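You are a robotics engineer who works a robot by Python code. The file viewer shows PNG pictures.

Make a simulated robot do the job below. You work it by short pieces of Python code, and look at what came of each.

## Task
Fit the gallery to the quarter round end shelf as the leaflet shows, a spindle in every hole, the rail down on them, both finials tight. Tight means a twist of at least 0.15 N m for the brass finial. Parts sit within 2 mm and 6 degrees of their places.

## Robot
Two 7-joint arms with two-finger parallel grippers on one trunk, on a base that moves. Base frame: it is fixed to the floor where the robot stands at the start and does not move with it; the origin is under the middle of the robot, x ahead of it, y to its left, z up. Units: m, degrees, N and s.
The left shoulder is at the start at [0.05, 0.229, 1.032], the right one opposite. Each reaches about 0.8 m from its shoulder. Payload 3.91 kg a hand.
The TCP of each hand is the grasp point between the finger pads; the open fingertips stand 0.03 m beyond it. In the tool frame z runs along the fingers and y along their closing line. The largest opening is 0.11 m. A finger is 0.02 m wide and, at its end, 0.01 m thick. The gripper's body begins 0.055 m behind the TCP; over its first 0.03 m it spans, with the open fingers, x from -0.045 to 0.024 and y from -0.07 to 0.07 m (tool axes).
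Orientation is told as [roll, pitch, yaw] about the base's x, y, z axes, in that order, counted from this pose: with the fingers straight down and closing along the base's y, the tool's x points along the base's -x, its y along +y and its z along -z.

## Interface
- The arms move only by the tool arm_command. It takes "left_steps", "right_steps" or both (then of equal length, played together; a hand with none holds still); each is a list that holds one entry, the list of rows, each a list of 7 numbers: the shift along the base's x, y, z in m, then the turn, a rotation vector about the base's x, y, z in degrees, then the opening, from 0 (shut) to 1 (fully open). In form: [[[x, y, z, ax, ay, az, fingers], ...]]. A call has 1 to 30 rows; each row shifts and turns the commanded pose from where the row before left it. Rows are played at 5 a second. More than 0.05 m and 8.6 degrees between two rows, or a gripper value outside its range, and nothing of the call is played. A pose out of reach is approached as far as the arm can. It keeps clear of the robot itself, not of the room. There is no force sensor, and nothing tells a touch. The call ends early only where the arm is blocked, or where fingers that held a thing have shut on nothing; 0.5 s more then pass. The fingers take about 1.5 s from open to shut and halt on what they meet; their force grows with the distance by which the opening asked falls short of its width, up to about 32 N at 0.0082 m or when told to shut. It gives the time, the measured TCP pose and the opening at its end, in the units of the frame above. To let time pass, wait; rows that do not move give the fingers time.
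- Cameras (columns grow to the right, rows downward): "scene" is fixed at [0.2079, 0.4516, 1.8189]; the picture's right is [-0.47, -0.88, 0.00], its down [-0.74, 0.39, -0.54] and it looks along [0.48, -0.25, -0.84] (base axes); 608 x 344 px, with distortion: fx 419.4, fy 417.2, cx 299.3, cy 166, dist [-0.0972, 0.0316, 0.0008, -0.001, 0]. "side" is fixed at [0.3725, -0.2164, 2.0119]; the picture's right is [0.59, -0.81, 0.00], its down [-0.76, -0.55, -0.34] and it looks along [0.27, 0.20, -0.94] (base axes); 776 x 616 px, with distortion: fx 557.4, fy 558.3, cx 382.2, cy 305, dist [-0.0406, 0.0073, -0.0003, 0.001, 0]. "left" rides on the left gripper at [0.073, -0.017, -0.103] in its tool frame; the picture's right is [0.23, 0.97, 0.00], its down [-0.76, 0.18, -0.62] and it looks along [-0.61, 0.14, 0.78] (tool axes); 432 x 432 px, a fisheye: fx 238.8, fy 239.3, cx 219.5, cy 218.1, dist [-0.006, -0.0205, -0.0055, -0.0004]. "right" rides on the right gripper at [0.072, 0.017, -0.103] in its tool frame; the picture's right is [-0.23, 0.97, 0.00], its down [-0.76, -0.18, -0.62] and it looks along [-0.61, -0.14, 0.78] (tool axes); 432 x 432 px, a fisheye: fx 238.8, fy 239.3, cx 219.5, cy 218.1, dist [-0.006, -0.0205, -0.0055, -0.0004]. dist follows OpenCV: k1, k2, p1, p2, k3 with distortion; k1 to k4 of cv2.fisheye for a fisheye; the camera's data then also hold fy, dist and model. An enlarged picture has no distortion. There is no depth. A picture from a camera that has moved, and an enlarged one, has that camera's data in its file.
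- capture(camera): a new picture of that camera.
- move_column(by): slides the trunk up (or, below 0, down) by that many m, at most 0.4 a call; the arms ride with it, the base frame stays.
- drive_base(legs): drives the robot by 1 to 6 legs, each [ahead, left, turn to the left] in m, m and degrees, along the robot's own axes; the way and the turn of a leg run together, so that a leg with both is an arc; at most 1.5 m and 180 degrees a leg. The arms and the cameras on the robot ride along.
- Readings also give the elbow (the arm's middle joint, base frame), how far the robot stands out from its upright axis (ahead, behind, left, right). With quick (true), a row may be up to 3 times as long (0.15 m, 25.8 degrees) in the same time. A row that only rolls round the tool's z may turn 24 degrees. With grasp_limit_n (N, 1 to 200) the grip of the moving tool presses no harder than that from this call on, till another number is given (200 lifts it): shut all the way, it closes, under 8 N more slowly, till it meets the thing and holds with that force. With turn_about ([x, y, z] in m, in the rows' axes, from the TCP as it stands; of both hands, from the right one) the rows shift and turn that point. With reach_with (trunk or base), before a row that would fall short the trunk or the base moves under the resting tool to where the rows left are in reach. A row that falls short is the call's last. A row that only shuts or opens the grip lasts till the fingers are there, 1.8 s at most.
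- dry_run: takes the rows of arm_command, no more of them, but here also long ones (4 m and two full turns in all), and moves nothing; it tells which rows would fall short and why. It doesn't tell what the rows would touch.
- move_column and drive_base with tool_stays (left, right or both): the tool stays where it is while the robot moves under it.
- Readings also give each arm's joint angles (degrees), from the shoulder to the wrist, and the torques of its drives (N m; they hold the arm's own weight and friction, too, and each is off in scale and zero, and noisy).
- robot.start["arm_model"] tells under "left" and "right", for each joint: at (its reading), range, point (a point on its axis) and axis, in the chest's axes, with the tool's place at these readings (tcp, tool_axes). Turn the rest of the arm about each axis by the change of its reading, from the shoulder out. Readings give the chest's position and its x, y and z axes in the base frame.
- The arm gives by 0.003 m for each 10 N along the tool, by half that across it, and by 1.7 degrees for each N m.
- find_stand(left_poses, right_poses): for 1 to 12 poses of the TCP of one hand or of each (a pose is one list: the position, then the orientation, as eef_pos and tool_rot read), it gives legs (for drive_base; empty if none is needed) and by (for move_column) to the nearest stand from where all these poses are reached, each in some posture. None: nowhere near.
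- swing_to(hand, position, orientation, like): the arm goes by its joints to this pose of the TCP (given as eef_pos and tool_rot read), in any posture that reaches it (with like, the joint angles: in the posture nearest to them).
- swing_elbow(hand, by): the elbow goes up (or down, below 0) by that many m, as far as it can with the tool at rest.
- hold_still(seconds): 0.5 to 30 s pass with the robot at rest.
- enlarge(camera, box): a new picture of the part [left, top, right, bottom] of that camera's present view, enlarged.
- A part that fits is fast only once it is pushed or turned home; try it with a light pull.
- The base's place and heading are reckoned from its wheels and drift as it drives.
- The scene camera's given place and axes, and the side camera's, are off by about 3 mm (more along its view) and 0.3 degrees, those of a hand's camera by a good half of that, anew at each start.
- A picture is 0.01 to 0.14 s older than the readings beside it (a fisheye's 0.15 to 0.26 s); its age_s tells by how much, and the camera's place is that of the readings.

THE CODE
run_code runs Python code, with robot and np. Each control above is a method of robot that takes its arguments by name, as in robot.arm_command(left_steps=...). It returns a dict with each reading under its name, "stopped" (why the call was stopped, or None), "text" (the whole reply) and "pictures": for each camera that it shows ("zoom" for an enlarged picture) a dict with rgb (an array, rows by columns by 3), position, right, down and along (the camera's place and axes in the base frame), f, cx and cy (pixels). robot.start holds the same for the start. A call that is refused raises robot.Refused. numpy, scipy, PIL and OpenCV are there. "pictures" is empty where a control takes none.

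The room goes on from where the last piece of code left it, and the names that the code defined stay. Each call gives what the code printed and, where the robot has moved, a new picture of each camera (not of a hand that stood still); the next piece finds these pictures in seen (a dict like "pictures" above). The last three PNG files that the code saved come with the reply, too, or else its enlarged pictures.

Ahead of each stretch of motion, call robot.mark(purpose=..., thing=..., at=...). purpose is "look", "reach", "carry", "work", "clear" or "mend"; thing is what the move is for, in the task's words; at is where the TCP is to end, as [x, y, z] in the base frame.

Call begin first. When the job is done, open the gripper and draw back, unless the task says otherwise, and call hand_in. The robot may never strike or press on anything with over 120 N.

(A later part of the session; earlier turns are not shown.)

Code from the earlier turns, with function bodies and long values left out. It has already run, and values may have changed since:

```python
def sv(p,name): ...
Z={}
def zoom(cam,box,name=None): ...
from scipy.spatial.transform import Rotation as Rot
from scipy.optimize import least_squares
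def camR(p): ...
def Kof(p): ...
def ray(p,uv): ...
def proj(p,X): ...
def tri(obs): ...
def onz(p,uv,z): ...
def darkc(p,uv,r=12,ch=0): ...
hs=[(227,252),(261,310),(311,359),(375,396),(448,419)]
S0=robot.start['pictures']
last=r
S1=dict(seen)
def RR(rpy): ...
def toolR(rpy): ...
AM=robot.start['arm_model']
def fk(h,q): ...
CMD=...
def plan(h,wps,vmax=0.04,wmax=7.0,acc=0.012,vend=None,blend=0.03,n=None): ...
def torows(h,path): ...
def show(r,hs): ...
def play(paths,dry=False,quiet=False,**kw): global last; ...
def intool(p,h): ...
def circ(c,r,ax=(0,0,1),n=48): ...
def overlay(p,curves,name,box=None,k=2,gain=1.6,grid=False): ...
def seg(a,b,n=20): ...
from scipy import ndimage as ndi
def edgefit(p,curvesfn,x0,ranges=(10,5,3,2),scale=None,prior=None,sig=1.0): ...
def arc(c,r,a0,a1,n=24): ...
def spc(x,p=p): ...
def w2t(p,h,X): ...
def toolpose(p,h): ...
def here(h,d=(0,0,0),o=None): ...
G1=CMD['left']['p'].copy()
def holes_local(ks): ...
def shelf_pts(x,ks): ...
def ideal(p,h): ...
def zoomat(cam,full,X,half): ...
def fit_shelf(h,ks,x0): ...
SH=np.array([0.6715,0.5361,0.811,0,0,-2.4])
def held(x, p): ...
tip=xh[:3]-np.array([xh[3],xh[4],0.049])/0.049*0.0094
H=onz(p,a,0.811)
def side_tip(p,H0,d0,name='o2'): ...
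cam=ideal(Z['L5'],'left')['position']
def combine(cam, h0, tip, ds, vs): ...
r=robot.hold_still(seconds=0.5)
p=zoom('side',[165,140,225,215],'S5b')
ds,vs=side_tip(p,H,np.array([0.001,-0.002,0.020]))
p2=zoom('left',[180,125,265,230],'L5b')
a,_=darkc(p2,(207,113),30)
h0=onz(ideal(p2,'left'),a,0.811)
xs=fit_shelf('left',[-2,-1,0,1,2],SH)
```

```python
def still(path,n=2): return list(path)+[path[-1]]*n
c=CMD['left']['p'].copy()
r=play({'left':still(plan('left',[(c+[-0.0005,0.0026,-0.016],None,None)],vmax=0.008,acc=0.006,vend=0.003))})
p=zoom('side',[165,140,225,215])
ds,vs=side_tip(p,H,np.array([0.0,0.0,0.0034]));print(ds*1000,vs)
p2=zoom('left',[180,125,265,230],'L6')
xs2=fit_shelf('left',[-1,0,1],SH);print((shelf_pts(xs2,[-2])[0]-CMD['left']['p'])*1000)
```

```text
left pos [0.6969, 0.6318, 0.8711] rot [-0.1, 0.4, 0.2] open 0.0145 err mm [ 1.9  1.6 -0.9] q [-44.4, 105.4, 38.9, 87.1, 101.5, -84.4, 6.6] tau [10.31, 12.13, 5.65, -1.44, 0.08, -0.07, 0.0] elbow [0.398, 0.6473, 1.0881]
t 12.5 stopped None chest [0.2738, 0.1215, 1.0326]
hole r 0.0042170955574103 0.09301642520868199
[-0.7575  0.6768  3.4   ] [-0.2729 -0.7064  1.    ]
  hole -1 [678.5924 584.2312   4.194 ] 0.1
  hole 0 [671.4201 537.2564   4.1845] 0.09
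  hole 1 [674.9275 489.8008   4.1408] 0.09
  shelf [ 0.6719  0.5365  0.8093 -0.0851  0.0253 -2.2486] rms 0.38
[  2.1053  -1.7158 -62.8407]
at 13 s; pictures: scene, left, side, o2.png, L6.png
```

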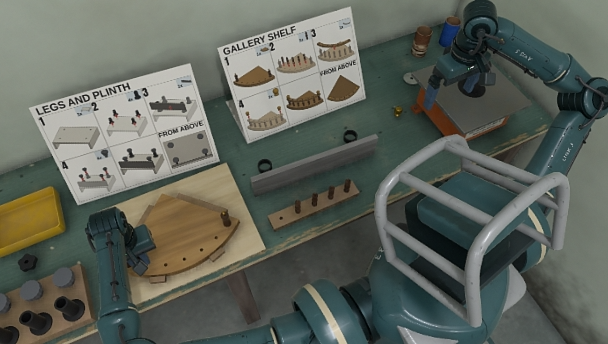

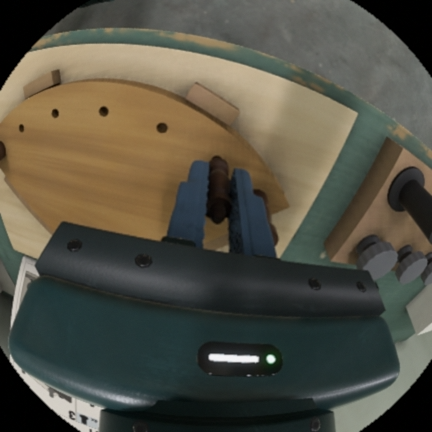

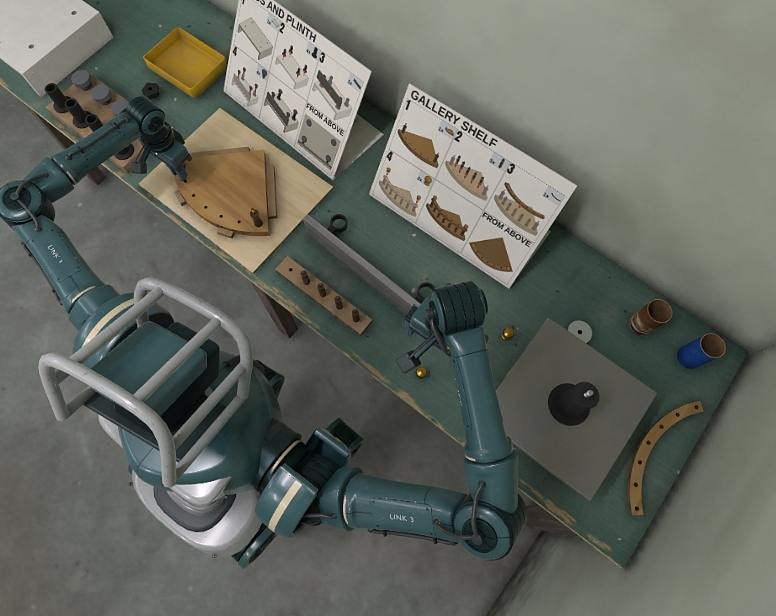

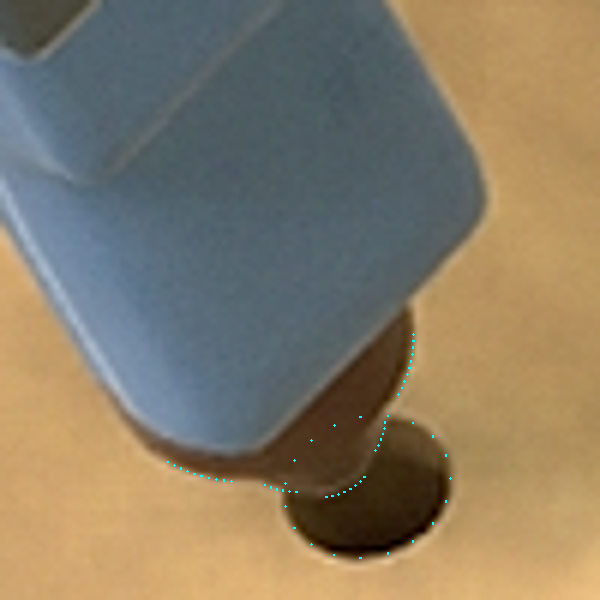

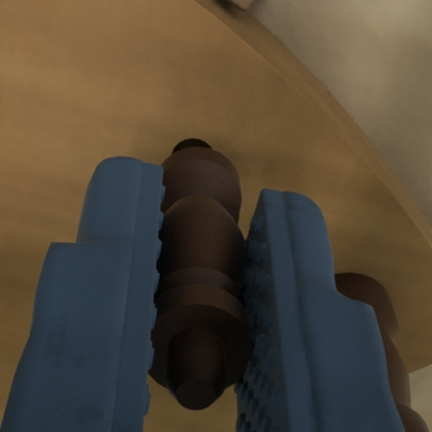

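```python
c=CMD['left']['p'].copy()
robot.mark(purpose='work',thing='spindle',at=list(map(float,c+[0.0007,-0.0006,-0.013])))
path=[here('left',(0.0007,-0.0006,-z/1000)) for z in (1.5,4,7,10,13,15.5,17.5)]
r=play({'left':still(path)})
p=zoom('side',[165,140,225,215]);overlay(p,[circ(H,0.0076)],'o2',box=[250,260,350,380],k=6,gain=2)
p2=zoom('left',[180,125,265,230],'L6')
xs2=fit_shelf('left',[-1,0,1],SH+[0,0,-0.004,0,0,0]);print((shelf_pts(xs2,[-2])[0]-CMD['left']['p'])*1000)
def fit_held(name=None):
    p=ideal(zoom('left',[180,125,265,230]),'left');c=CMD['left']['p'];x0=np.r_[c+[0,-0.0011,-0.0475],0,0]
    xh,res=edgefit(p,lambda x:held(x,p),x0,ranges=(9,6,4,3,2),prior=lambda x:[(x[2]-x0[2])*1000,x[3]*2000]);print('  held',(xh-np.r_[c,0,0])*1000,round(res,2))
    if name: overlay(p,held(xh,p),name,gain=2.2,k=1.5)
    return xh,p
fit_held()
```

```text
left pos [0.6962, 0.6302, 0.8585] rot [0.0, 0.3, 0.2] open 0.0145 err mm [0.5 0.6 4. ] q [-46.0, 105.7, 38.2, 87.2, 101.4, -82.0, 6.8] tau [8.07, 10.79, 3.63, -0.64, 0.27, 0.27, 0.04] elbow [0.4006, 0.6495, 1.0849]
t 14.4 stopped None chest [0.2732, 0.1196, 1.0318]
  hole -1 [678.1251 584.8364   4.1965] 0.1
  hole 0 [670.9804 537.8663   4.1851] 0.09
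  hole 1 [674.5109 490.3507   4.14  ] 0.09
  shelf [ 0.6714  0.5371  0.8054 -0.1673  0.023  -2.2497] rms 0.42
[  0.9663  -0.5168 -49.3684]
  held [ -0.0796  -1.1084 -46.9614  -0.0835   0.1154] 0.11
at 14 s; pictures: scene, left, side, o2.png, L6.png
```

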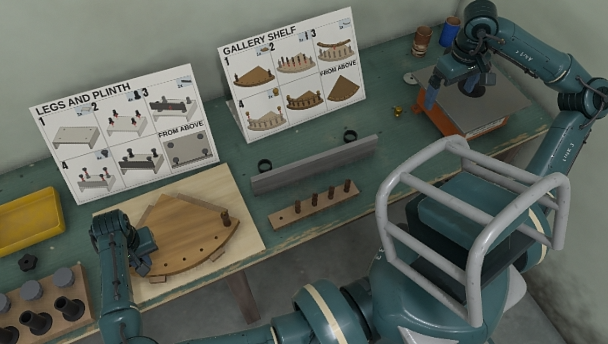

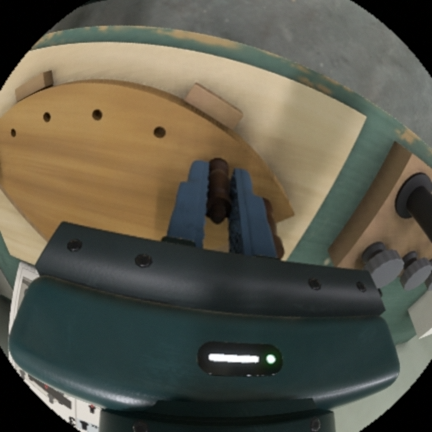

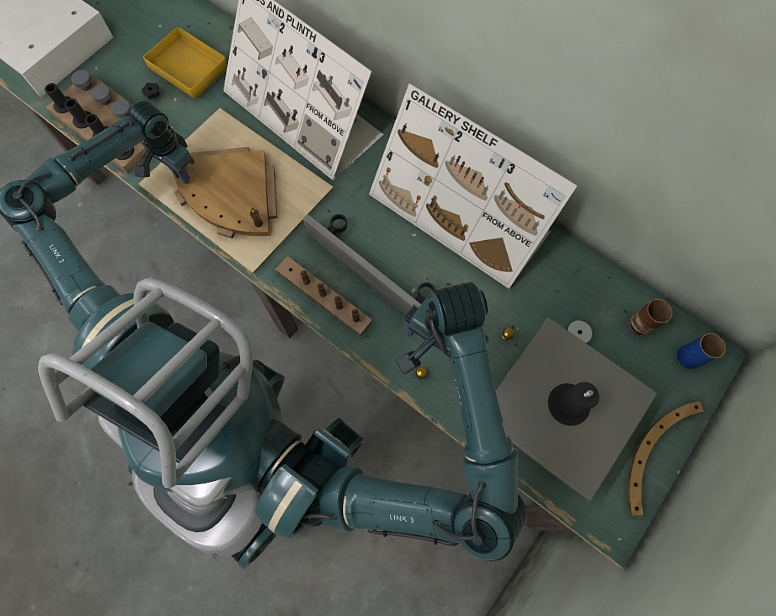

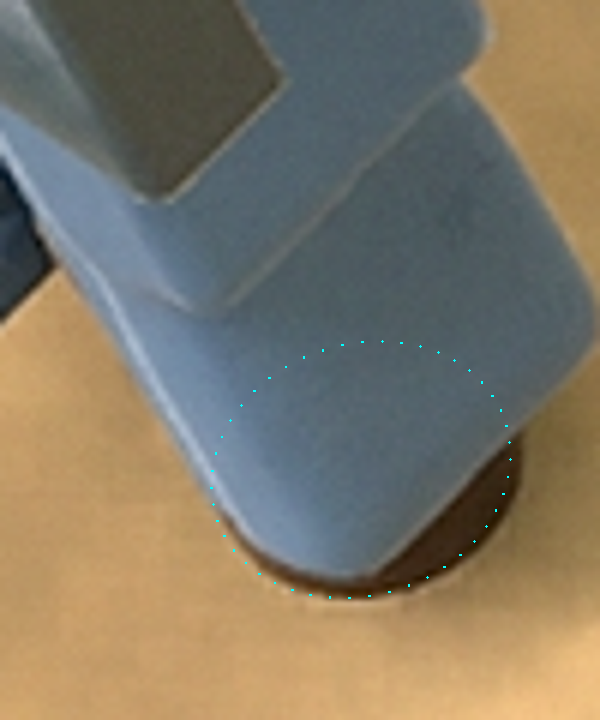

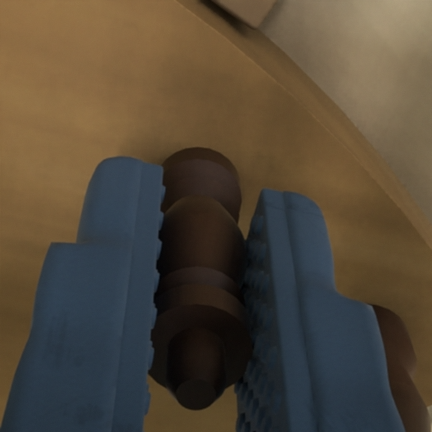

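```python
HOLE=shelf_pts(np.r_[0.6714,0.5371,0,0,0,-2.25],[-2,-1,0,1,2]);HOLE=HOLE-HOLE[0]+[CMD['left']['p'][0],CMD['left']['p'][1],0];print(HOLE)
HS=[onz(Z['c'],darkc(Z['c'],a)[0],0.811) for a in hs]
def next_spindle(k):
    c=CMD['left']['p'].copy();g=G1+k*np.array([-0.00198,-0.0498,0])
    robot.mark(purpose='clear',thing='spindle',at=[float(c[0]),float(c[1]),0.93])
    play({'left':[here('left',(0,0,0.0035),0.12),here('left',(0,0,0.0035),0.28)]},quiet=True)
    robot.mark(purpose='reach',thing='spindle',at=list(map(float,g)))
    r=play({'left':still(plan('left',[([c[0],c[1],0.942],None,None),([g[0],g[1],0.935],None,None),(g,None,None)],acc=0.01,vend=0.007,blend=0.033),1)})
    xh,p=fit_held('o1')
    return xh-np.r_[CMD['left']['p'],0,0]
off=next_spindle(1)
zoom('side',[165,140,225,215],'S7')
```

```text
[[0.6957 0.6296 0.    ]
 [0.6778 0.585  0.    ]
 [0.6705 0.5376 0.    ]
 [0.6741 0.4897 0.    ]
 [0.6884 0.4439 0.    ]]
left pos [0.6687, 0.2221, 0.9102] rot [-0.4, 0.1, 0.2] open 0.0305 err mm [ 2.7  3.5 63.4] q [-66.4, 146.6, 75.9, 111.9, 108.2, -82.0, 74.7] tau [14.85, -0.56, 4.57, -1.67, 0.14, 0.0, -0.04] elbow [0.5725, 0.5046, 1.1331]
t 18.9 stopped None chest [0.2741, 0.1212, 1.0313]
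  held [ -1.109   -0.3638 -46.7637  -0.0615  -1.1087] 0.67
at 19 s; pictures: scene, left, side, o1.png, S7.png
```

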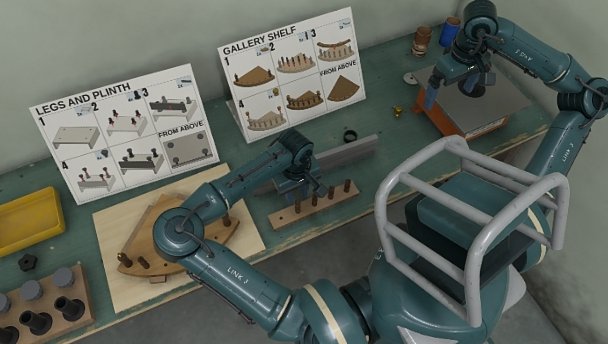

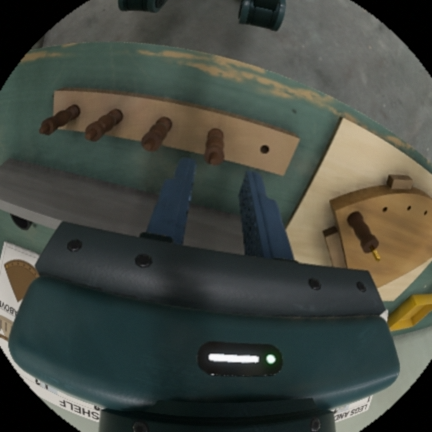

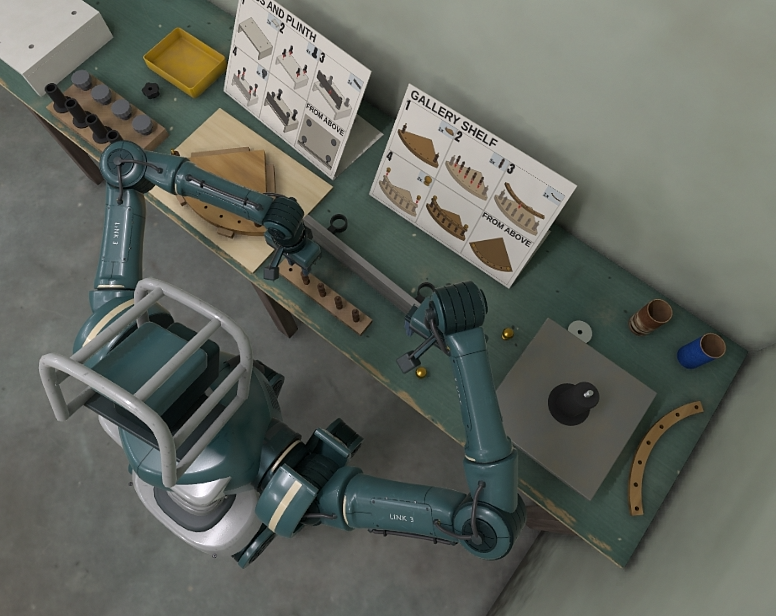

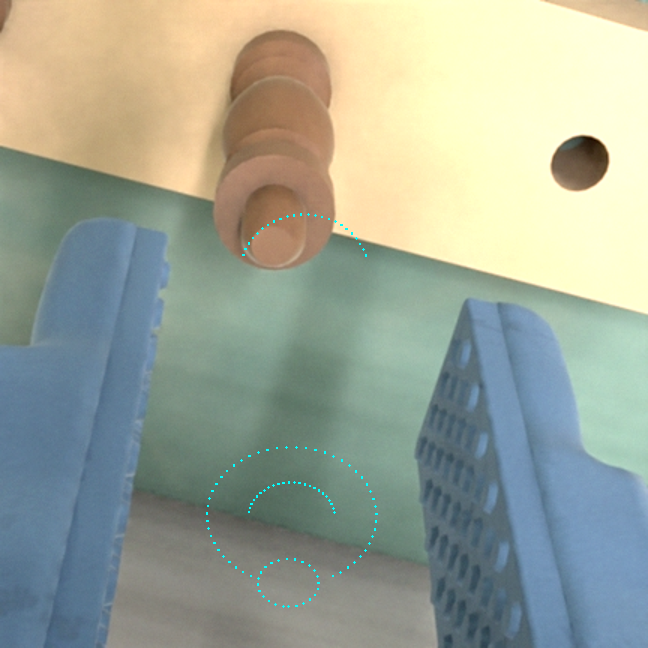

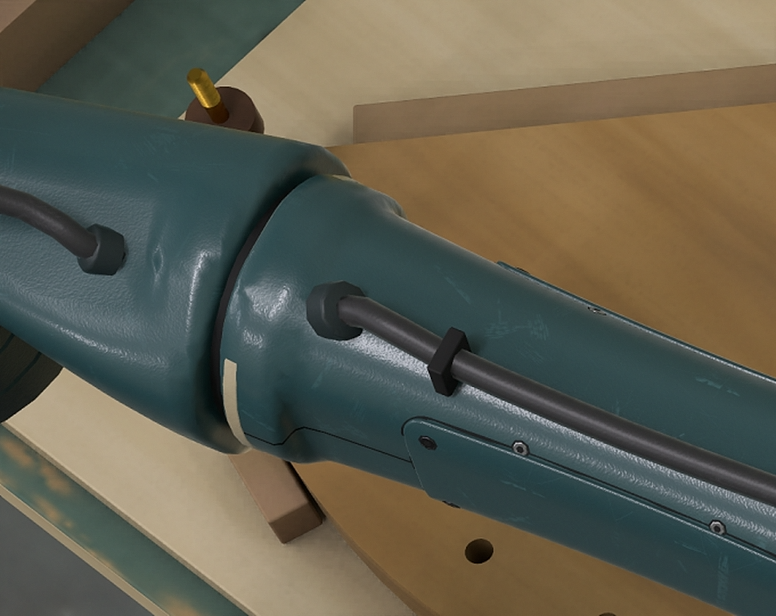

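```python
print(last['text'])
print(robot.dry_run(left_steps=[[[0,-0.001,-0.03,0,0,0,0.28],[0,-0.001,-0.033,0,0,0,0.28]]])['text'])
print(robot.dry_run(left_steps=[[[0,-0.15,0.02,0,0,0,0.28],[0,-0.001,-0.083,0,0,0,0.28]]])['text'])
def iks(h,P,rpy,chest,yaw=0.36,n=60,seed=0):
    rg=np.array(AM[h]['range']);C=RR([0,0,yaw]).as_matrix();pt=C.T@(np.array(P)-chest);Rt=C.T@toolR(rpy);rs=np.random.RandomState(seed);out=[]
    for i in range(n):
        q0=rs.uniform(rg[:,0],rg[:,1])
        def f(q):
            p,R,_=fk(h,q);return np.r_[(p-pt)*100,(R-Rt).ravel()*10]
        o=least_squares(f,q0,bounds=(rg[:,0],rg[:,1]),max_nfev=40)
        if o.cost<1e-3:
            e=C@fk(h,o.x)[2][3]+chest;out.append((float(np.min(np.r_[o.x-rg[:,0],rg[:,1]-o.x])),o.x.round(),e.round(3)))
    return sorted(out,key=lambda t:-t[0])
ch=np.array([0.273,0.121,1.031])
for P in ([0.666,0.2186,0.847],[0.660,0.069,0.847],[0.660,0.069,0.935]):
    print(P)
    for s in iks('left',P,[0,0,0],ch,n=25)[:8]: print('  ',round(s[0]),s[1],s[2])
```

```text
clock: 18.9
left_eef_pos: [0.6687, 0.2221, 0.9102]
left_tool_rot: [-0.4, 0.1, 0.2]
left_opening: 0.0305
left_joint angles: [-66.4, 146.6, 75.9, 111.9, 108.2, -82.0, 74.7]
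left_joint torques: [14.85, -0.56, 4.57, -1.67, 0.14, 0.0, -0.04]
left_elbow: [0.5725, 0.5046, 1.1331]
left hand out of reach, approached as far as the arm can: row 16 (row 16: joint 1, 2 at its end (1 is at the shoulder); short by 0.007 m and 0.0 degrees)
right_eef_pos: [0.6295, -0.1515, 1.132]
right_tool_rot: [0.0, 0.0, 0.3]
right_opening: 0.11
right_joint angles: [143.8, 54.5, -103.4, 100.0, -52.9, 114.4, -129.9]
right_joint torques: [7.82, -3.03, 5.15, -1.81, 0.16, -0.09, -0.03]
right_elbow: [0.4463, -0.3485, 1.186]
left joints allow a turn about the tool's z of: [240.0, -90.0]
trunk travel left (down, up): [-0.252, 0.251]
robot x, y, heading: [0.2718, 0.122, 0.2]
stands out: [0.44, 0.295, 0.447, 0.537]
chest position: [0.2741, 0.1212, 1.0313]
chest axes: [[1.0, 0.0062, 0.0], [-0.0062, 1.0, 0.0], [0.0, 0.0, 1.0]]
left hand would fall short: row 1, 2 (row 1: joint 1, 2 at its end (1 is at the shoulder); short by 0.011 m and 0.0 degrees; another posture of the arm reaches the last pose; with reach_with the robot looks for a place from which the rows are in reach)
left hand would fall short: row 1, 2 (row 1: joint 1, 2 at its end (1 is at the shoulder); short by 0.151 m and 0.0 degrees; another posture of the arm reaches the last pose; with reach_with the robot looks for a place from which the rows are in reach)
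[0.666, 0.2186, 0.847]
   31 [ 110.   31. -112.  113.  -78.   74. -103.] [0.582 0.496 1.118]
   17 [  82.   33.  -80.  113.  -94.   98. -101.] [0.588 0.506 0.998]
   17 [  82.   33.  -80.  113.  -94.   98. -101.] [0.588 0.506 0.998]
   16 [  81.   33.  -79.  113.  -94.   99. -101.] [0.588 0.506 0.993]
   16 [  81.   33.  -79.  113.  -95.   99. -101.] [0.588 0.505 0.992]
   12 [ 129.   20. -135.  113.  119.  -53.   69.] [0.56  0.442 1.208]
   11 [  75.   32.  -72.  113.   82. -104.   78.] [0.586 0.5   0.966]
   5 [  69.   30.  -65.  113. -102.  110. -103.] [0.583 0.491 0.94 ]
[0.66, 0.069, 0.847]
   28 [ 105.    5. -105.   95.  -76.   75.  -94.] [0.622 0.359 1.108]
   27 [ 93.   7. -92.  95. -87.  88. -92.] [0.631 0.368 1.046]
   26 [ 92.   7. -91.  95.  91. -89.  88.] [0.632 0.368 1.039]
   25 [ 91.   7. -90.  95. -89.  90. -92.] [0.632 0.368 1.038]
   25 [ 91.   7. -90.  95. -89.  90. -92.] [0.632 0.368 1.036]
   23 [ 89.   7. -88.  95. -90.  92. -92.] [0.632 0.368 1.029]
   20 [ 87.   6. -85.  95. -93.  95. -92.] [0.631 0.367 1.014]
   19 [ 86.   6. -84.  95.  86. -96.  88.] [0.631 0.367 1.009]
[0.66, 0.069, 0.935]
   28 [110.   6. -95.  93. -70.  87. -95.] [0.613 0.366 1.136]
   28 [110.   6. -94.  93. -71.  87. -95.] [0.614 0.366 1.134]
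   25 [106.   6. -91.  93. -74.  90. -94.] [0.62  0.367 1.117]
   22 [104.   6. -88.  93. -76.  93. -93.] [0.623 0.367 1.106]
   20 [102.   6. -86.  93. 102. -95.  87.] [0.625 0.366 1.096]
   20 [101.   6. -85.  93. -78.  95. -93.] [0.625 0.366 1.094]
   19 [100.   6. -84.  93. -79.  96. -93.] [0.626 0.366 1.089]
   17 [ 99.   6. -83.  93. -81.  98. -92.] [0.628 0.365 1.081]
at 19 s; pictures: scene, side
```

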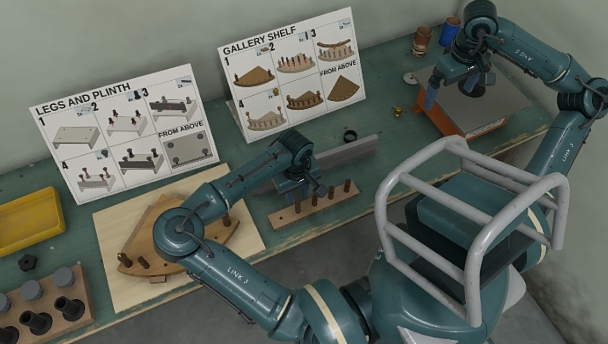

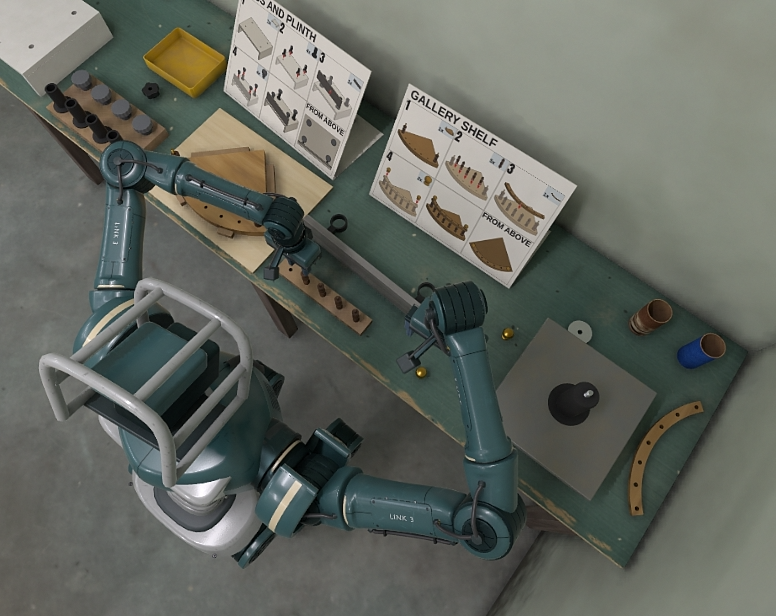

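```python
print('cage',tri([(S1['side'],(150,284)),(S1['scene'],(378,218))]),tri([(S1['side'],(246,345)),(S1['scene'],(455,143))]))
ch=np.array([0.313,-0.07,1.031])
for P in ([0.660,0.069,0.847],[0.660,0.069,0.935],[0.678,0.585,0.855],[0.678,0.585,0.94]):
    print(P)
    for s in [s for s in iks('left',P,[0,0,0],ch,n=50) if s[1][1]>90][:3]: print('  ',round(s[0]),s[1],s[2])
```

```text
cage (array([0.4047, 0.2276, 1.2656]), [14.13, 14.13]) (array([0.4319, 0.052 , 1.2883]), [2.97, 2.97])
[0.66, 0.069, 0.847]
   2 [-64. 140.  63. 126. 101. -71.  80.] [0.589 0.345 1.132]
   2 [ -55.  145.   52.  126.  -74.   62. -103.] [0.582 0.325 1.174]
   1 [-53. 146.  51. 126. 107. -61.  77.] [0.581 0.322 1.179]
[0.66, 0.069, 0.935]
   3 [ -41.  144.   55.  123.  -58.   70. -111.] [0.542 0.329 1.219]
   1 [-39. 146.  52. 123. 124. -67.  67.] [0.536 0.322 1.23 ]
   0 [-37. 147.  50. 123. 125. -66.  66.] [0.533 0.317 1.237]
[0.678, 0.585, 0.855]
   33 [-24. 114.  -8.  67. 125. -70. -26.] [0.428 0.444 1.135]
   32 [-27. 100.  16.  67. 103. -83. -20.] [0.405 0.464 1.077]
   28 [-38.  97.  33.  67.  97. -87. -20.] [0.402 0.466 1.058]
[0.678, 0.585, 0.94]
   26 [-16. 110.   6.  64. 112. -89. -23.] [0.409 0.45  1.13 ]
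   24 [-18. 123. -14.  64. 134. -78. -30.] [0.43  0.423 1.181]
   17 [-22. 130. -23.  64. -32.  73. 143.] [0.45  0.403 1.202]
at 19 s; pictures: none, as the robot has not moved
```

```python
robot.mark(purpose='reach',thing='spindle',at=[0.667,0.2186,0.847])
r=robot.drive_base(legs=[[0.04,-0.21,0]],tool_stays='left');print(r['text']);last=r
def resync(h,r,o=None):
    p=robot.capture(camera=h)['pictures'][h];P,E=toolpose(p,h)
    Ra=Rot.concatenate([RR(E),RR(r[h+'_tool_rot'])]).mean()
    CMD[h]=dict(p=(P+np.array(r[h+'_eef_pos']))/2,R=Ra,o=CMD[h]['o'] if o is None else o);print(h,CMD[h]['p'],Ra.as_euler('xyz',degrees=True))
resync('left',r);resync('right',r)
p=ideal(zoom('left',[185,115,249,179]),'left')
x,res=edgefit(p,lambda x:spc(x,p),[0.6675,0.2188,0.8473,0.0076,0.0039,0.8567,0.0026],ranges=(16,10,5,3,2),prior=lambda x:[(x[3]-0.0076)*2e4,(x[4]-0.0039)*2e4,(x[6]-0.0026)*2e4,(x[5]-x[2]-0.0094)*2e4,(x[2]-0.8475)*3e3]);print(x*1000,res)
overlay(p,spc(x,p),'o1',k=1.5,gain=2.0)
```

```text
clock: 23.7
left_eef_pos: [0.6668, 0.2283, 0.911]
left_tool_rot: [-0.4, 0.1, 0.4]
left_opening: 0.0305
left_joint angles: [-58.5, 106.0, 69.1, 123.8, 102.5, -93.0, 48.3]
left_joint torques: [9.53, 5.65, 4.88, -1.45, 0.05, -0.07, -0.01]
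left_elbow: [0.4515, 0.4368, 1.0796]
right_eef_pos: [0.6732, -0.3559, 1.1307]
right_tool_rot: [0.0, -0.1, 0.6]
right_opening: 0.11
right_joint angles: [143.8, 54.5, -103.4, 100.0, -52.9, 114.3, -129.9]
right_joint torques: [8.19, -3.26, 5.07, -1.81, 0.14, -0.06, -0.04]
right_elbow: [0.4902, -0.5513, 1.1876]
trunk travel left (down, up): [-0.252, 0.251]
robot x, y, heading: [0.3147, -0.0878, 0.7]
stands out: [0.403, 0.295, 0.588, 0.537]
chest position: [0.3159, -0.0859, 1.0312]
chest axes: [[0.9999, 0.012, 0.0], [-0.012, 0.9999, -0.0002], [0.0, 0.0002, 1.0]]
left [0.6667 0.2285 0.911 ] [-0.4344  0.1023  0.4255]
right [ 0.6732 -0.3556  1.1305] [ 0.0233 -0.0746  0.6282]
[668.6039 218.7541 847.9462   7.7371   3.943  857.9637   2.7665] 0.1714268224983722
at 24 s; pictures: scene, right, left, side, o1.png
```

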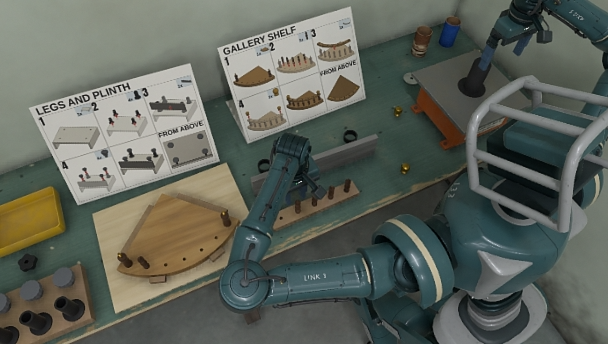

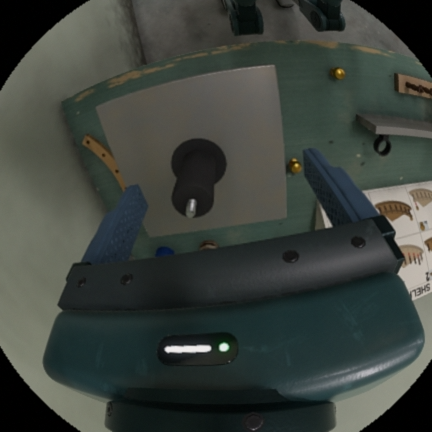

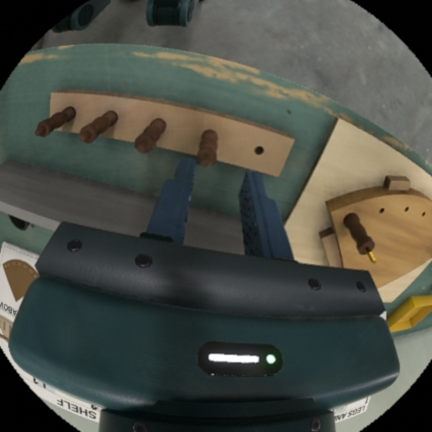

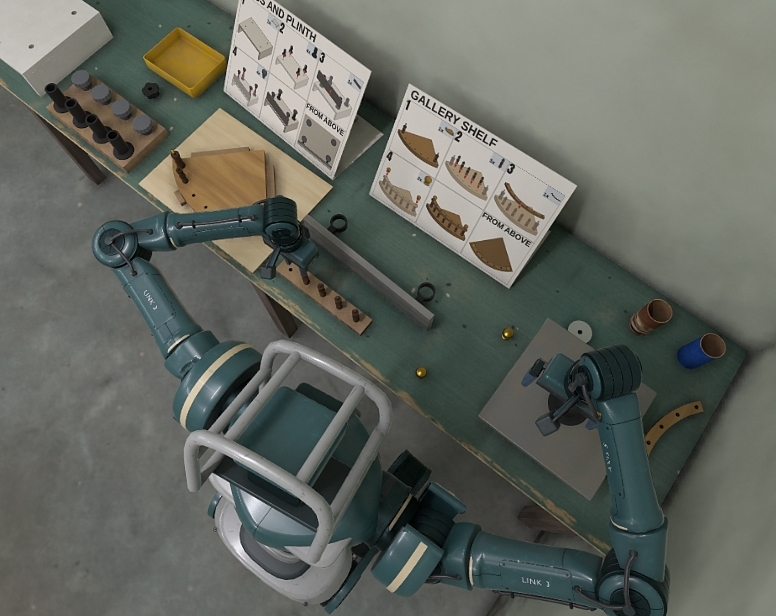

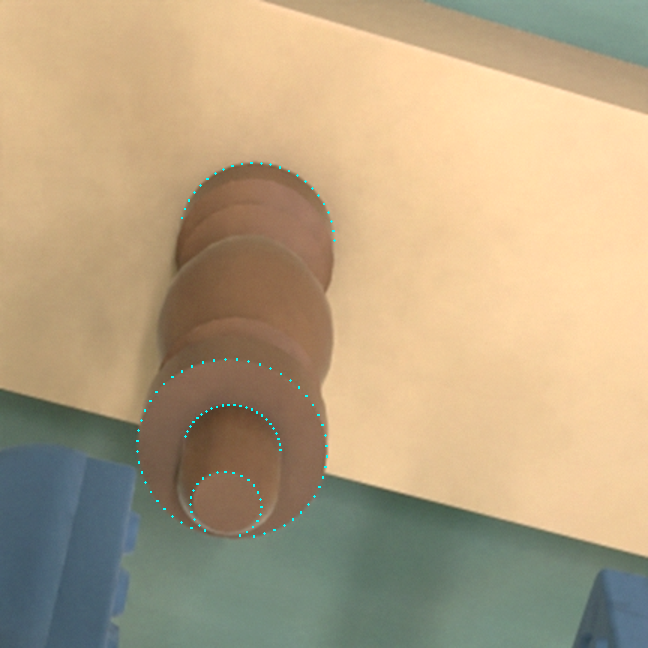

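```python
_play=play
def play(paths,**kw):
    r=_play(paths,**kw)
    if r is not None and ('out of reach' in r['text'] or 'blocked' in r['text']):
        print(r['text']);raise RuntimeError('short')
    return r
SL=0.050;SR=0.007755;PL=0.0097
def held(x,p):
    a=np.degrees(np.arctan2(p['position'][1]-x[1],p['position'][0]-x[0]))
    b=np.array(x[:3]);ax=np.array([x[3],x[4],SL])/SL
    return [arc(b,SR,a-70,a+70),arc(b+ax*SL,SR,a-150,a+150,48),arc(b+ax*SL,0.00398,a-80,a+80),arc(b+ax*(SL+PL),0.00265,a-180,a+170)]
NOM=np.array([0.0012,-0.0008,-0.0497])
def gradim(p):
    im=np.sqrt(p['rgb'].astype(float));return np.sqrt(sum(ndi.gaussian_gradient_magnitude(im[:,:,k],2)**2 for k in range(3)))
def fit_held(name=None):
    p=ideal(zoom('left',[180,125,265,230]),'left');c=CMD['left']['p'];G=np.sqrt(gradim(p));best=(-1,None)
    for dx in np.arange(-5,5.1,0.75):
        for dy in np.arange(-5,5.1,0.75):
            for dz in (-2,0,2):
                x=np.r_[c+NOM+np.array([dx,dy,dz])/1000,0,0];u=proj(p,np.vstack(held(x,p)))
                s=ndi.map_coordinates(G,[u[:,1],u[:,0]],order=1).mean()
                if s>best[0]: best=(s,x)
    xh,res=edgefit(p,lambda x:held(x,p),best[1],ranges=(5,4,3,2),prior=lambda x:[(x[2]-c[2]-NOM[2])*500,x[3]*2000]);print('  held',(xh-np.r_[c,0,0])*1000,round(res,2))
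    if name: overlay(p,held(xh,p),name,gain=2.0,k=1.5)
    assert res<0.3
    return xh,p
def grip_spindle():
    xh,p=fit_held();d=xh[:3]-CMD['left']['p']-NOM;d[2]=0;d*=0.8
    r=play({'left':[here('left',d,0.2),here('left',d,0.0)]})
    assert 0.012<r['left_opening']<0.017
def carry_spindle(k,hov):
    g=CMD['left']['p'].copy()
    robot.mark(purpose='carry',thing='spindle',at=[float(hov[0]),float(hov[1]),0.859])
    play({'left':still(plan('left',[([g[0],g[1],0.925],None,None),([0.662,0.39,0.945],None,None),([hov[0],hov[1],0.93],None,None),([hov[0],hov[1],0.884],None,None)],acc=0.009,vend=0.007),2)})
def measure_insert(k):
    xh,p=fit_held();c=CMD['left']['p']
    tip=xh[:3]-np.array([xh[3],xh[4],SL])/SL*PL
    a=np.degrees(np.arctan2(p['position'][1]-tip[1],p['position'][0]-tip[0]))
    G=np.sqrt(gradim(p));best=(-1,None)
    for dx in np.arange(-8,8.1,0.5):
        for dy in np.arange(-8,8.1,0.5):
            y=tip[:2]+np.array([dx,dy])/1000;u=proj(p,arc([y[0],y[1],ZS],0.0042,a-110,a+110));s=ndi.map_coordinates(G,[u[:,1],u[:,0]],order=1).mean()
            if s>best[0]: best=(s,y)
    cv=lambda y:[arc([y[0],y[1],ZS],0.00422,a-110,a+110,40)]
    y,res=edgefit(p,cv,best[1],ranges=(4,3,2));h0=np.r_[y,ZS]
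    overlay(p,held(xh,p)+cv(y),'o1',gain=1.6,k=1.5)
    print('hand only: hole-tip',(h0-tip)*1000,res)
    ps=zoomat('side',S0['side'],HS[k]+[0,0,0.01],38)
    ds,vs=side_tip(ps,HS[k],tip-h0);print('side',ds*1000)
    d=combine(p['position'],h0,tip,ds,vs);print('combined',d*1000)
    return d,h0-tip
ZS=0.8095
g=np.array([0.6686,0.2188,0])-NOM;g[2]=0.8470
r=play({'left':still(plan('left',[([g[0],g[1],0.893],[0,0,0.2],None),(g,None,None)],vmax=0.022,acc=0.009,vend=0.007),2)})
grip_spindle();G2=CMD['left']['p'].copy();print(G2)
carry_spindle(1,HOLE[1]+[-0.0005,0,0])
d,dh=measure_insert(1)
```

```text
left pos [0.6674, 0.2215, 0.847] rot [0.1, 0.0, 0.1] open 0.0305 err mm [0.  1.9 0. ] q [-49.8, 110.8, 45.4, 125.8, 97.2, -77.4, 49.7] tau [9.04, 6.34, 4.91, -0.77, 0.17, -0.06, -0.02] elbow [0.462, 0.4312, 1.1003]
t 25.3 stopped None chest [0.3159, -0.0862, 1.031]
  held [  1.9428  -2.1578 -49.8217  -0.1806   0.0306] 0.13
left pos [0.6683, 0.22, 0.8461] rot [0.1, 0.0, 0.1] open 0.0142 err mm [ 0.3  1.5 -0.9] q [-50.0, 111.0, 45.4, 125.8, 97.1, -77.1, 50.0] tau [10.22, 6.28, 4.54, -0.48, -0.03, -0.05, -0.02] elbow [0.4651, 0.4332, 1.0997]
t 26.2 stopped None chest [0.3159, -0.0861, 1.031]
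[0.668  0.2185 0.847 ]
left pos [0.6768, 0.5858, 0.883] rot [0.1, 0.0, 0.1] open 0.0142 err mm [-0.5  0.8 -1. ] q [-42.4, 97.9, 41.5, 62.6, 95.6, -91.6, -22.7] tau [8.59, 15.5, 4.72, -0.3, 0.03, -0.04, 0.04] elbow [0.4073, 0.4489, 1.061]
t 30.1 stopped None chest [0.316, -0.0862, 1.0312]
  held [  2.3785  -0.6625 -50.2897   0.1792   0.0285] 0.16
hand only: hole-tip [  0.7866   0.7372 -14.5103] 0.02855657582288223
hole r 0.004237239109292819 0.2443924030495535
side [-0.6742 -0.9056 14.5103]
  u [ 0.9991  1.0011 -0.0003] res [-0.2942 -0.0858 -0.1345  0.1104] hole [0.6804 0.5851 0.8097] tip [0.6797 0.5844 0.8238]
combined [  0.6352   0.7034 -14.1709]
at 30 s; pictures: scene, left, side, o1.png, o2.png
```

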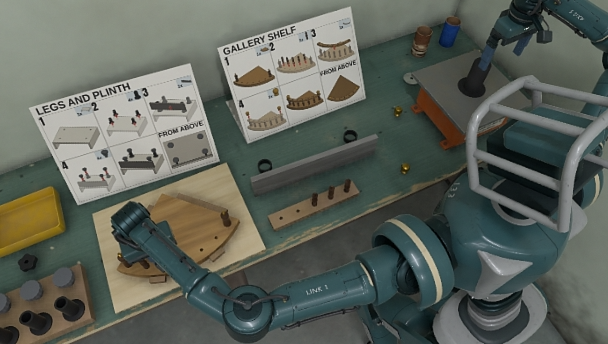

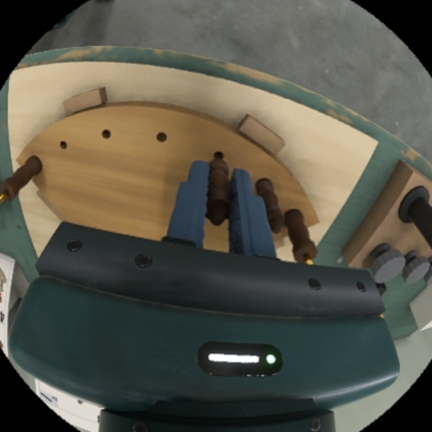

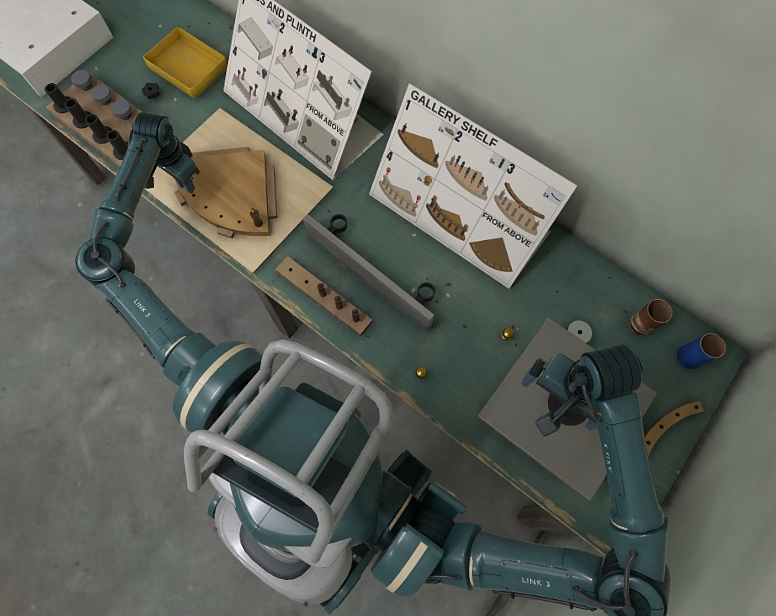

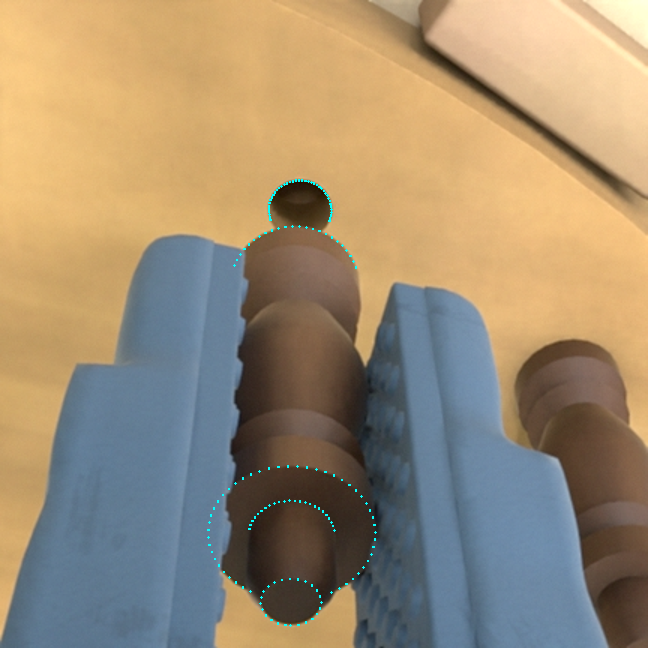

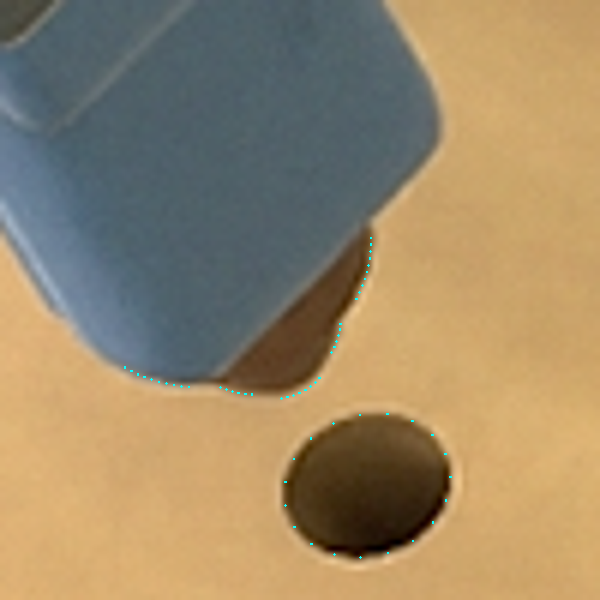

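```python
def insert(k,d):
    h=-d[2];c=CMD['left']['p'].copy();z0=last['left_eef_pos'][2]
    robot.mark(purpose='work',thing='spindle',at=list(map(float,c+d-[0,0,PL])))
    zs=[h*0.3,h*0.65,h-0.0015,h+0.0015,h+0.005,h+0.0085]
    r=play({'left':[here('left',(d[0],d[1],-z)) for z in zs]})
    moved=z0-r['left_eef_pos'][2];print('moved',moved,'of',zs[-1])
    assert moved>h+0.004
    r=play({'left':still([here('left',(0,0,-0.003)),here('left',(0,0,-0.0055))],1)})
    p=zoomat('side',S0['side'],HS[k]+[0,0,0.01],38);u=proj(p,HS[k])[0].astype(int)
    overlay(p,[circ(HS[k],SR)],'o2',box=[u[0]-60,u[1]-60,u[0]+40,u[1]+40],k=5,gain=2)
    fit_held('o1')
insert(1,d)
```

```text
left pos [0.6772, 0.5849, 0.8604] rot [0.1, 0.0, 0.1] open 0.0142 err mm [-0.7 -0.8 -0.9] q [-45.0, 97.8, 39.9, 62.7, 97.2, -87.7, -22.9] tau [8.04, 14.78, 4.7, -0.46, 0.09, -0.05, -0.01] elbow [0.4079, 0.4493, 1.0587]
t 31.7 stopped None chest [0.316, -0.0861, 1.0312]
moved 0.022599999999999953 of 0.02267091440172169
left pos [0.6776, 0.5853, 0.8583] rot [0.2, -0.1, 0.1] open 0.0142 err mm [-0.3 -0.4  2.5] q [-45.5, 97.9, 39.7, 62.5, 97.6, -87.1, -23.0] tau [5.43, 13.21, 3.07, 0.39, 0.42, 0.07, -0.02] elbow [0.4085, 0.4497, 1.0586]
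t 32.4 stopped None chest [0.3154, -0.0854, 1.0319]
  held [  2.3142  -0.658  -50.0652   0.093   -0.0168] 0.19
at 32 s; pictures: scene, left, side, o2.png, o1.png
```

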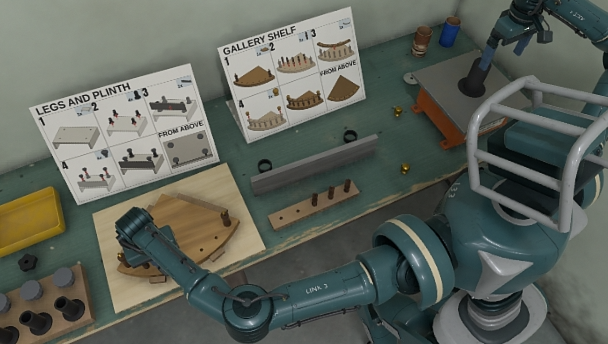

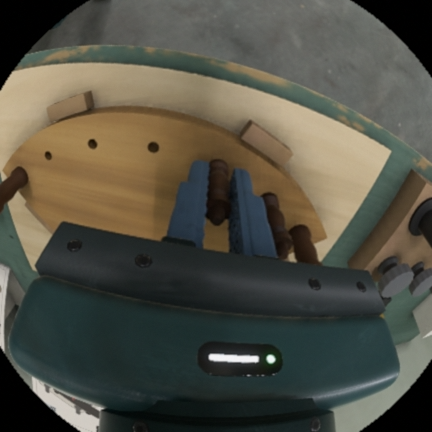

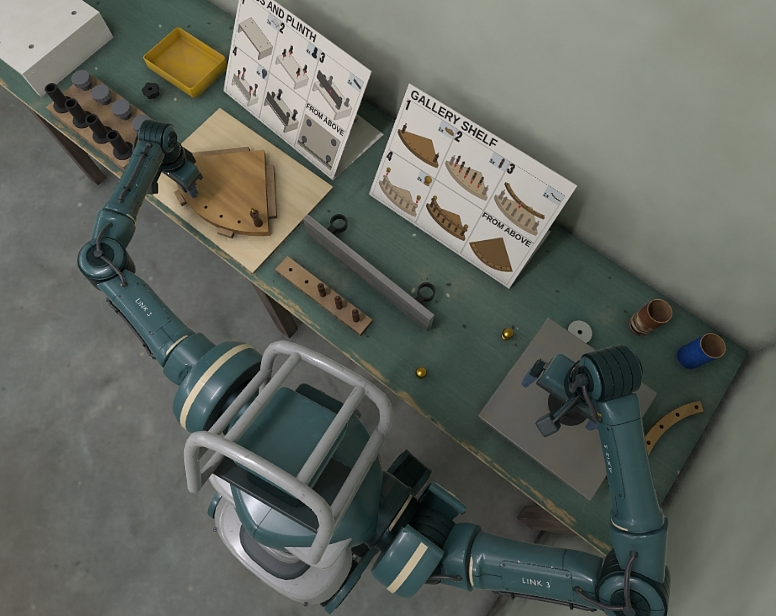

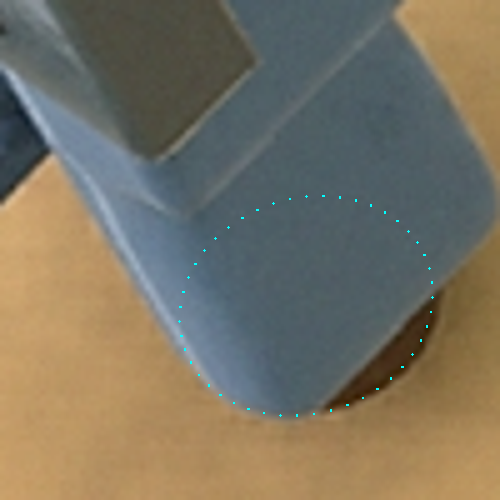

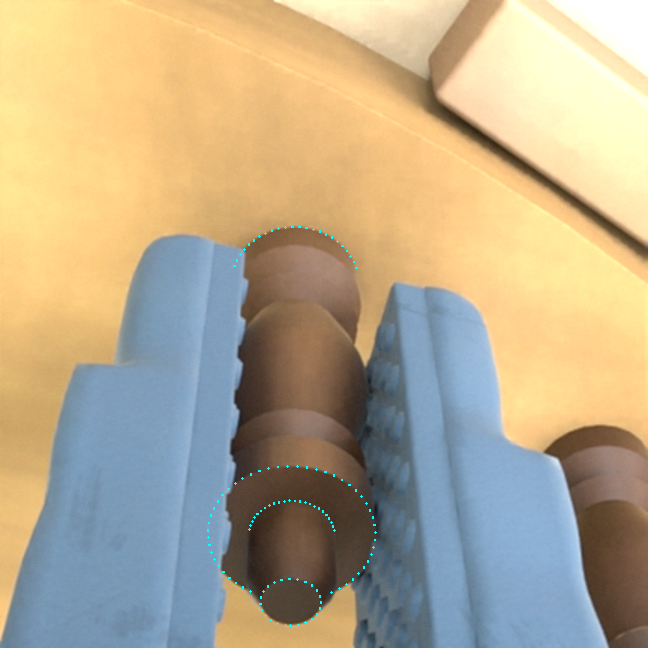

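```python
HOLE=HOLE-HOLE[1]+[CMD['left']['p'][0]+0.0007,CMD['left']['p'][1],0]
def next_spindle(k):
    c=CMD['left']['p'].copy();g=G2+[0.0008,0,0]+(k-1)*np.array([-0.00198,-0.0498,0])
    wp=[([c[0],c[1],0.942],None,0.28),([g[0],g[1],0.935],None,None),(g,None,None)]
    t=robot.dry_run(left_steps=[torows('left',plan('left',wp,acc=0.01,vend=0.007,blend=0.033))])['text'];print(t);assert 'every row' in t
    robot.mark(purpose='clear',thing='spindle',at=[float(c[0]),float(c[1]),0.93])
    play({'left':[here('left',(0,0,0.003),0.12),here('left',(0,0,0.003),0.28)]},quiet=True)
    robot.mark(purpose='reach',thing='spindle',at=list(map(float,g)))
    play({'left':still(plan('left',wp,acc=0.01,vend=0.007,blend=0.033),2)})
next_spindle(2);grip_spindle();carry_spindle(2,HOLE[2]);d,dh=measure_insert(2)
```

```text
every row is in reach
left pos [0.6663, 0.1685, 0.8458] rot [0.2, 0.0, 0.1] open 0.0302 err mm [-0.5 -0.2 -1.2] q [-50.6, 121.8, 45.5, 127.9, 100.1, -71.0, 59.5] tau [11.15, 4.47, 4.52, -1.05, 0.06, -0.09, -0.03] elbow [0.5045, 0.4013, 1.13]
t 37.6 stopped None chest [0.3165, -0.0858, 1.0314]
  held [  0.6746  -0.2067 -50.3767  -0.1172   0.1801] 0.13
left pos [0.6664, 0.1685, 0.8458] rot [0.2, -0.1, 0.1] open 0.0144 err mm [ 0.  -0.7 -1.2] q [-50.6, 121.8, 45.5, 127.9, 100.1, -71.0, 59.5] tau [10.57, 5.04, 4.2, -0.86, 0.07, -0.05, 0.0] elbow [0.5045, 0.4013, 1.13]
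t 38.6 stopped None chest [0.3166, -0.0858, 1.0314]
left pos [0.6725, 0.5385, 0.8844] rot [0.2, 0.0, 0.1] open 0.0144 err mm [1.2 0.2 0.4] q [-30.8, 92.1, 36.4, 77.1, 90.3, -95.8, -12.4] tau [8.25, 17.9, 5.25, 0.15, 0.07, -0.02, -0.06] elbow [0.3869, 0.4549, 1.0403]
t 42.7 stopped None chest [0.3165, -0.0858, 1.0316]
  held [  1.4296  -0.6315 -50.6332   0.0697  -0.0907] 0.14
hand only: hole-tip [ -1.0863  -0.4645 -14.1668] 0.09051592983100097
hole r 0.004219445780269506 0.19111680070900122
side [ 0.9123  0.0613 14.1668]
  u [ 0.9913  0.9937 -0.0006] res [ 1.2725  0.3681  0.5588 -0.6313] hole [0.671  0.5371 0.8111] tip [0.6723 0.5376 0.8247]
combined [ -1.2579  -0.501  -13.6449]
at 43 s; pictures: scene, left, side, o1.png, o2.png
```

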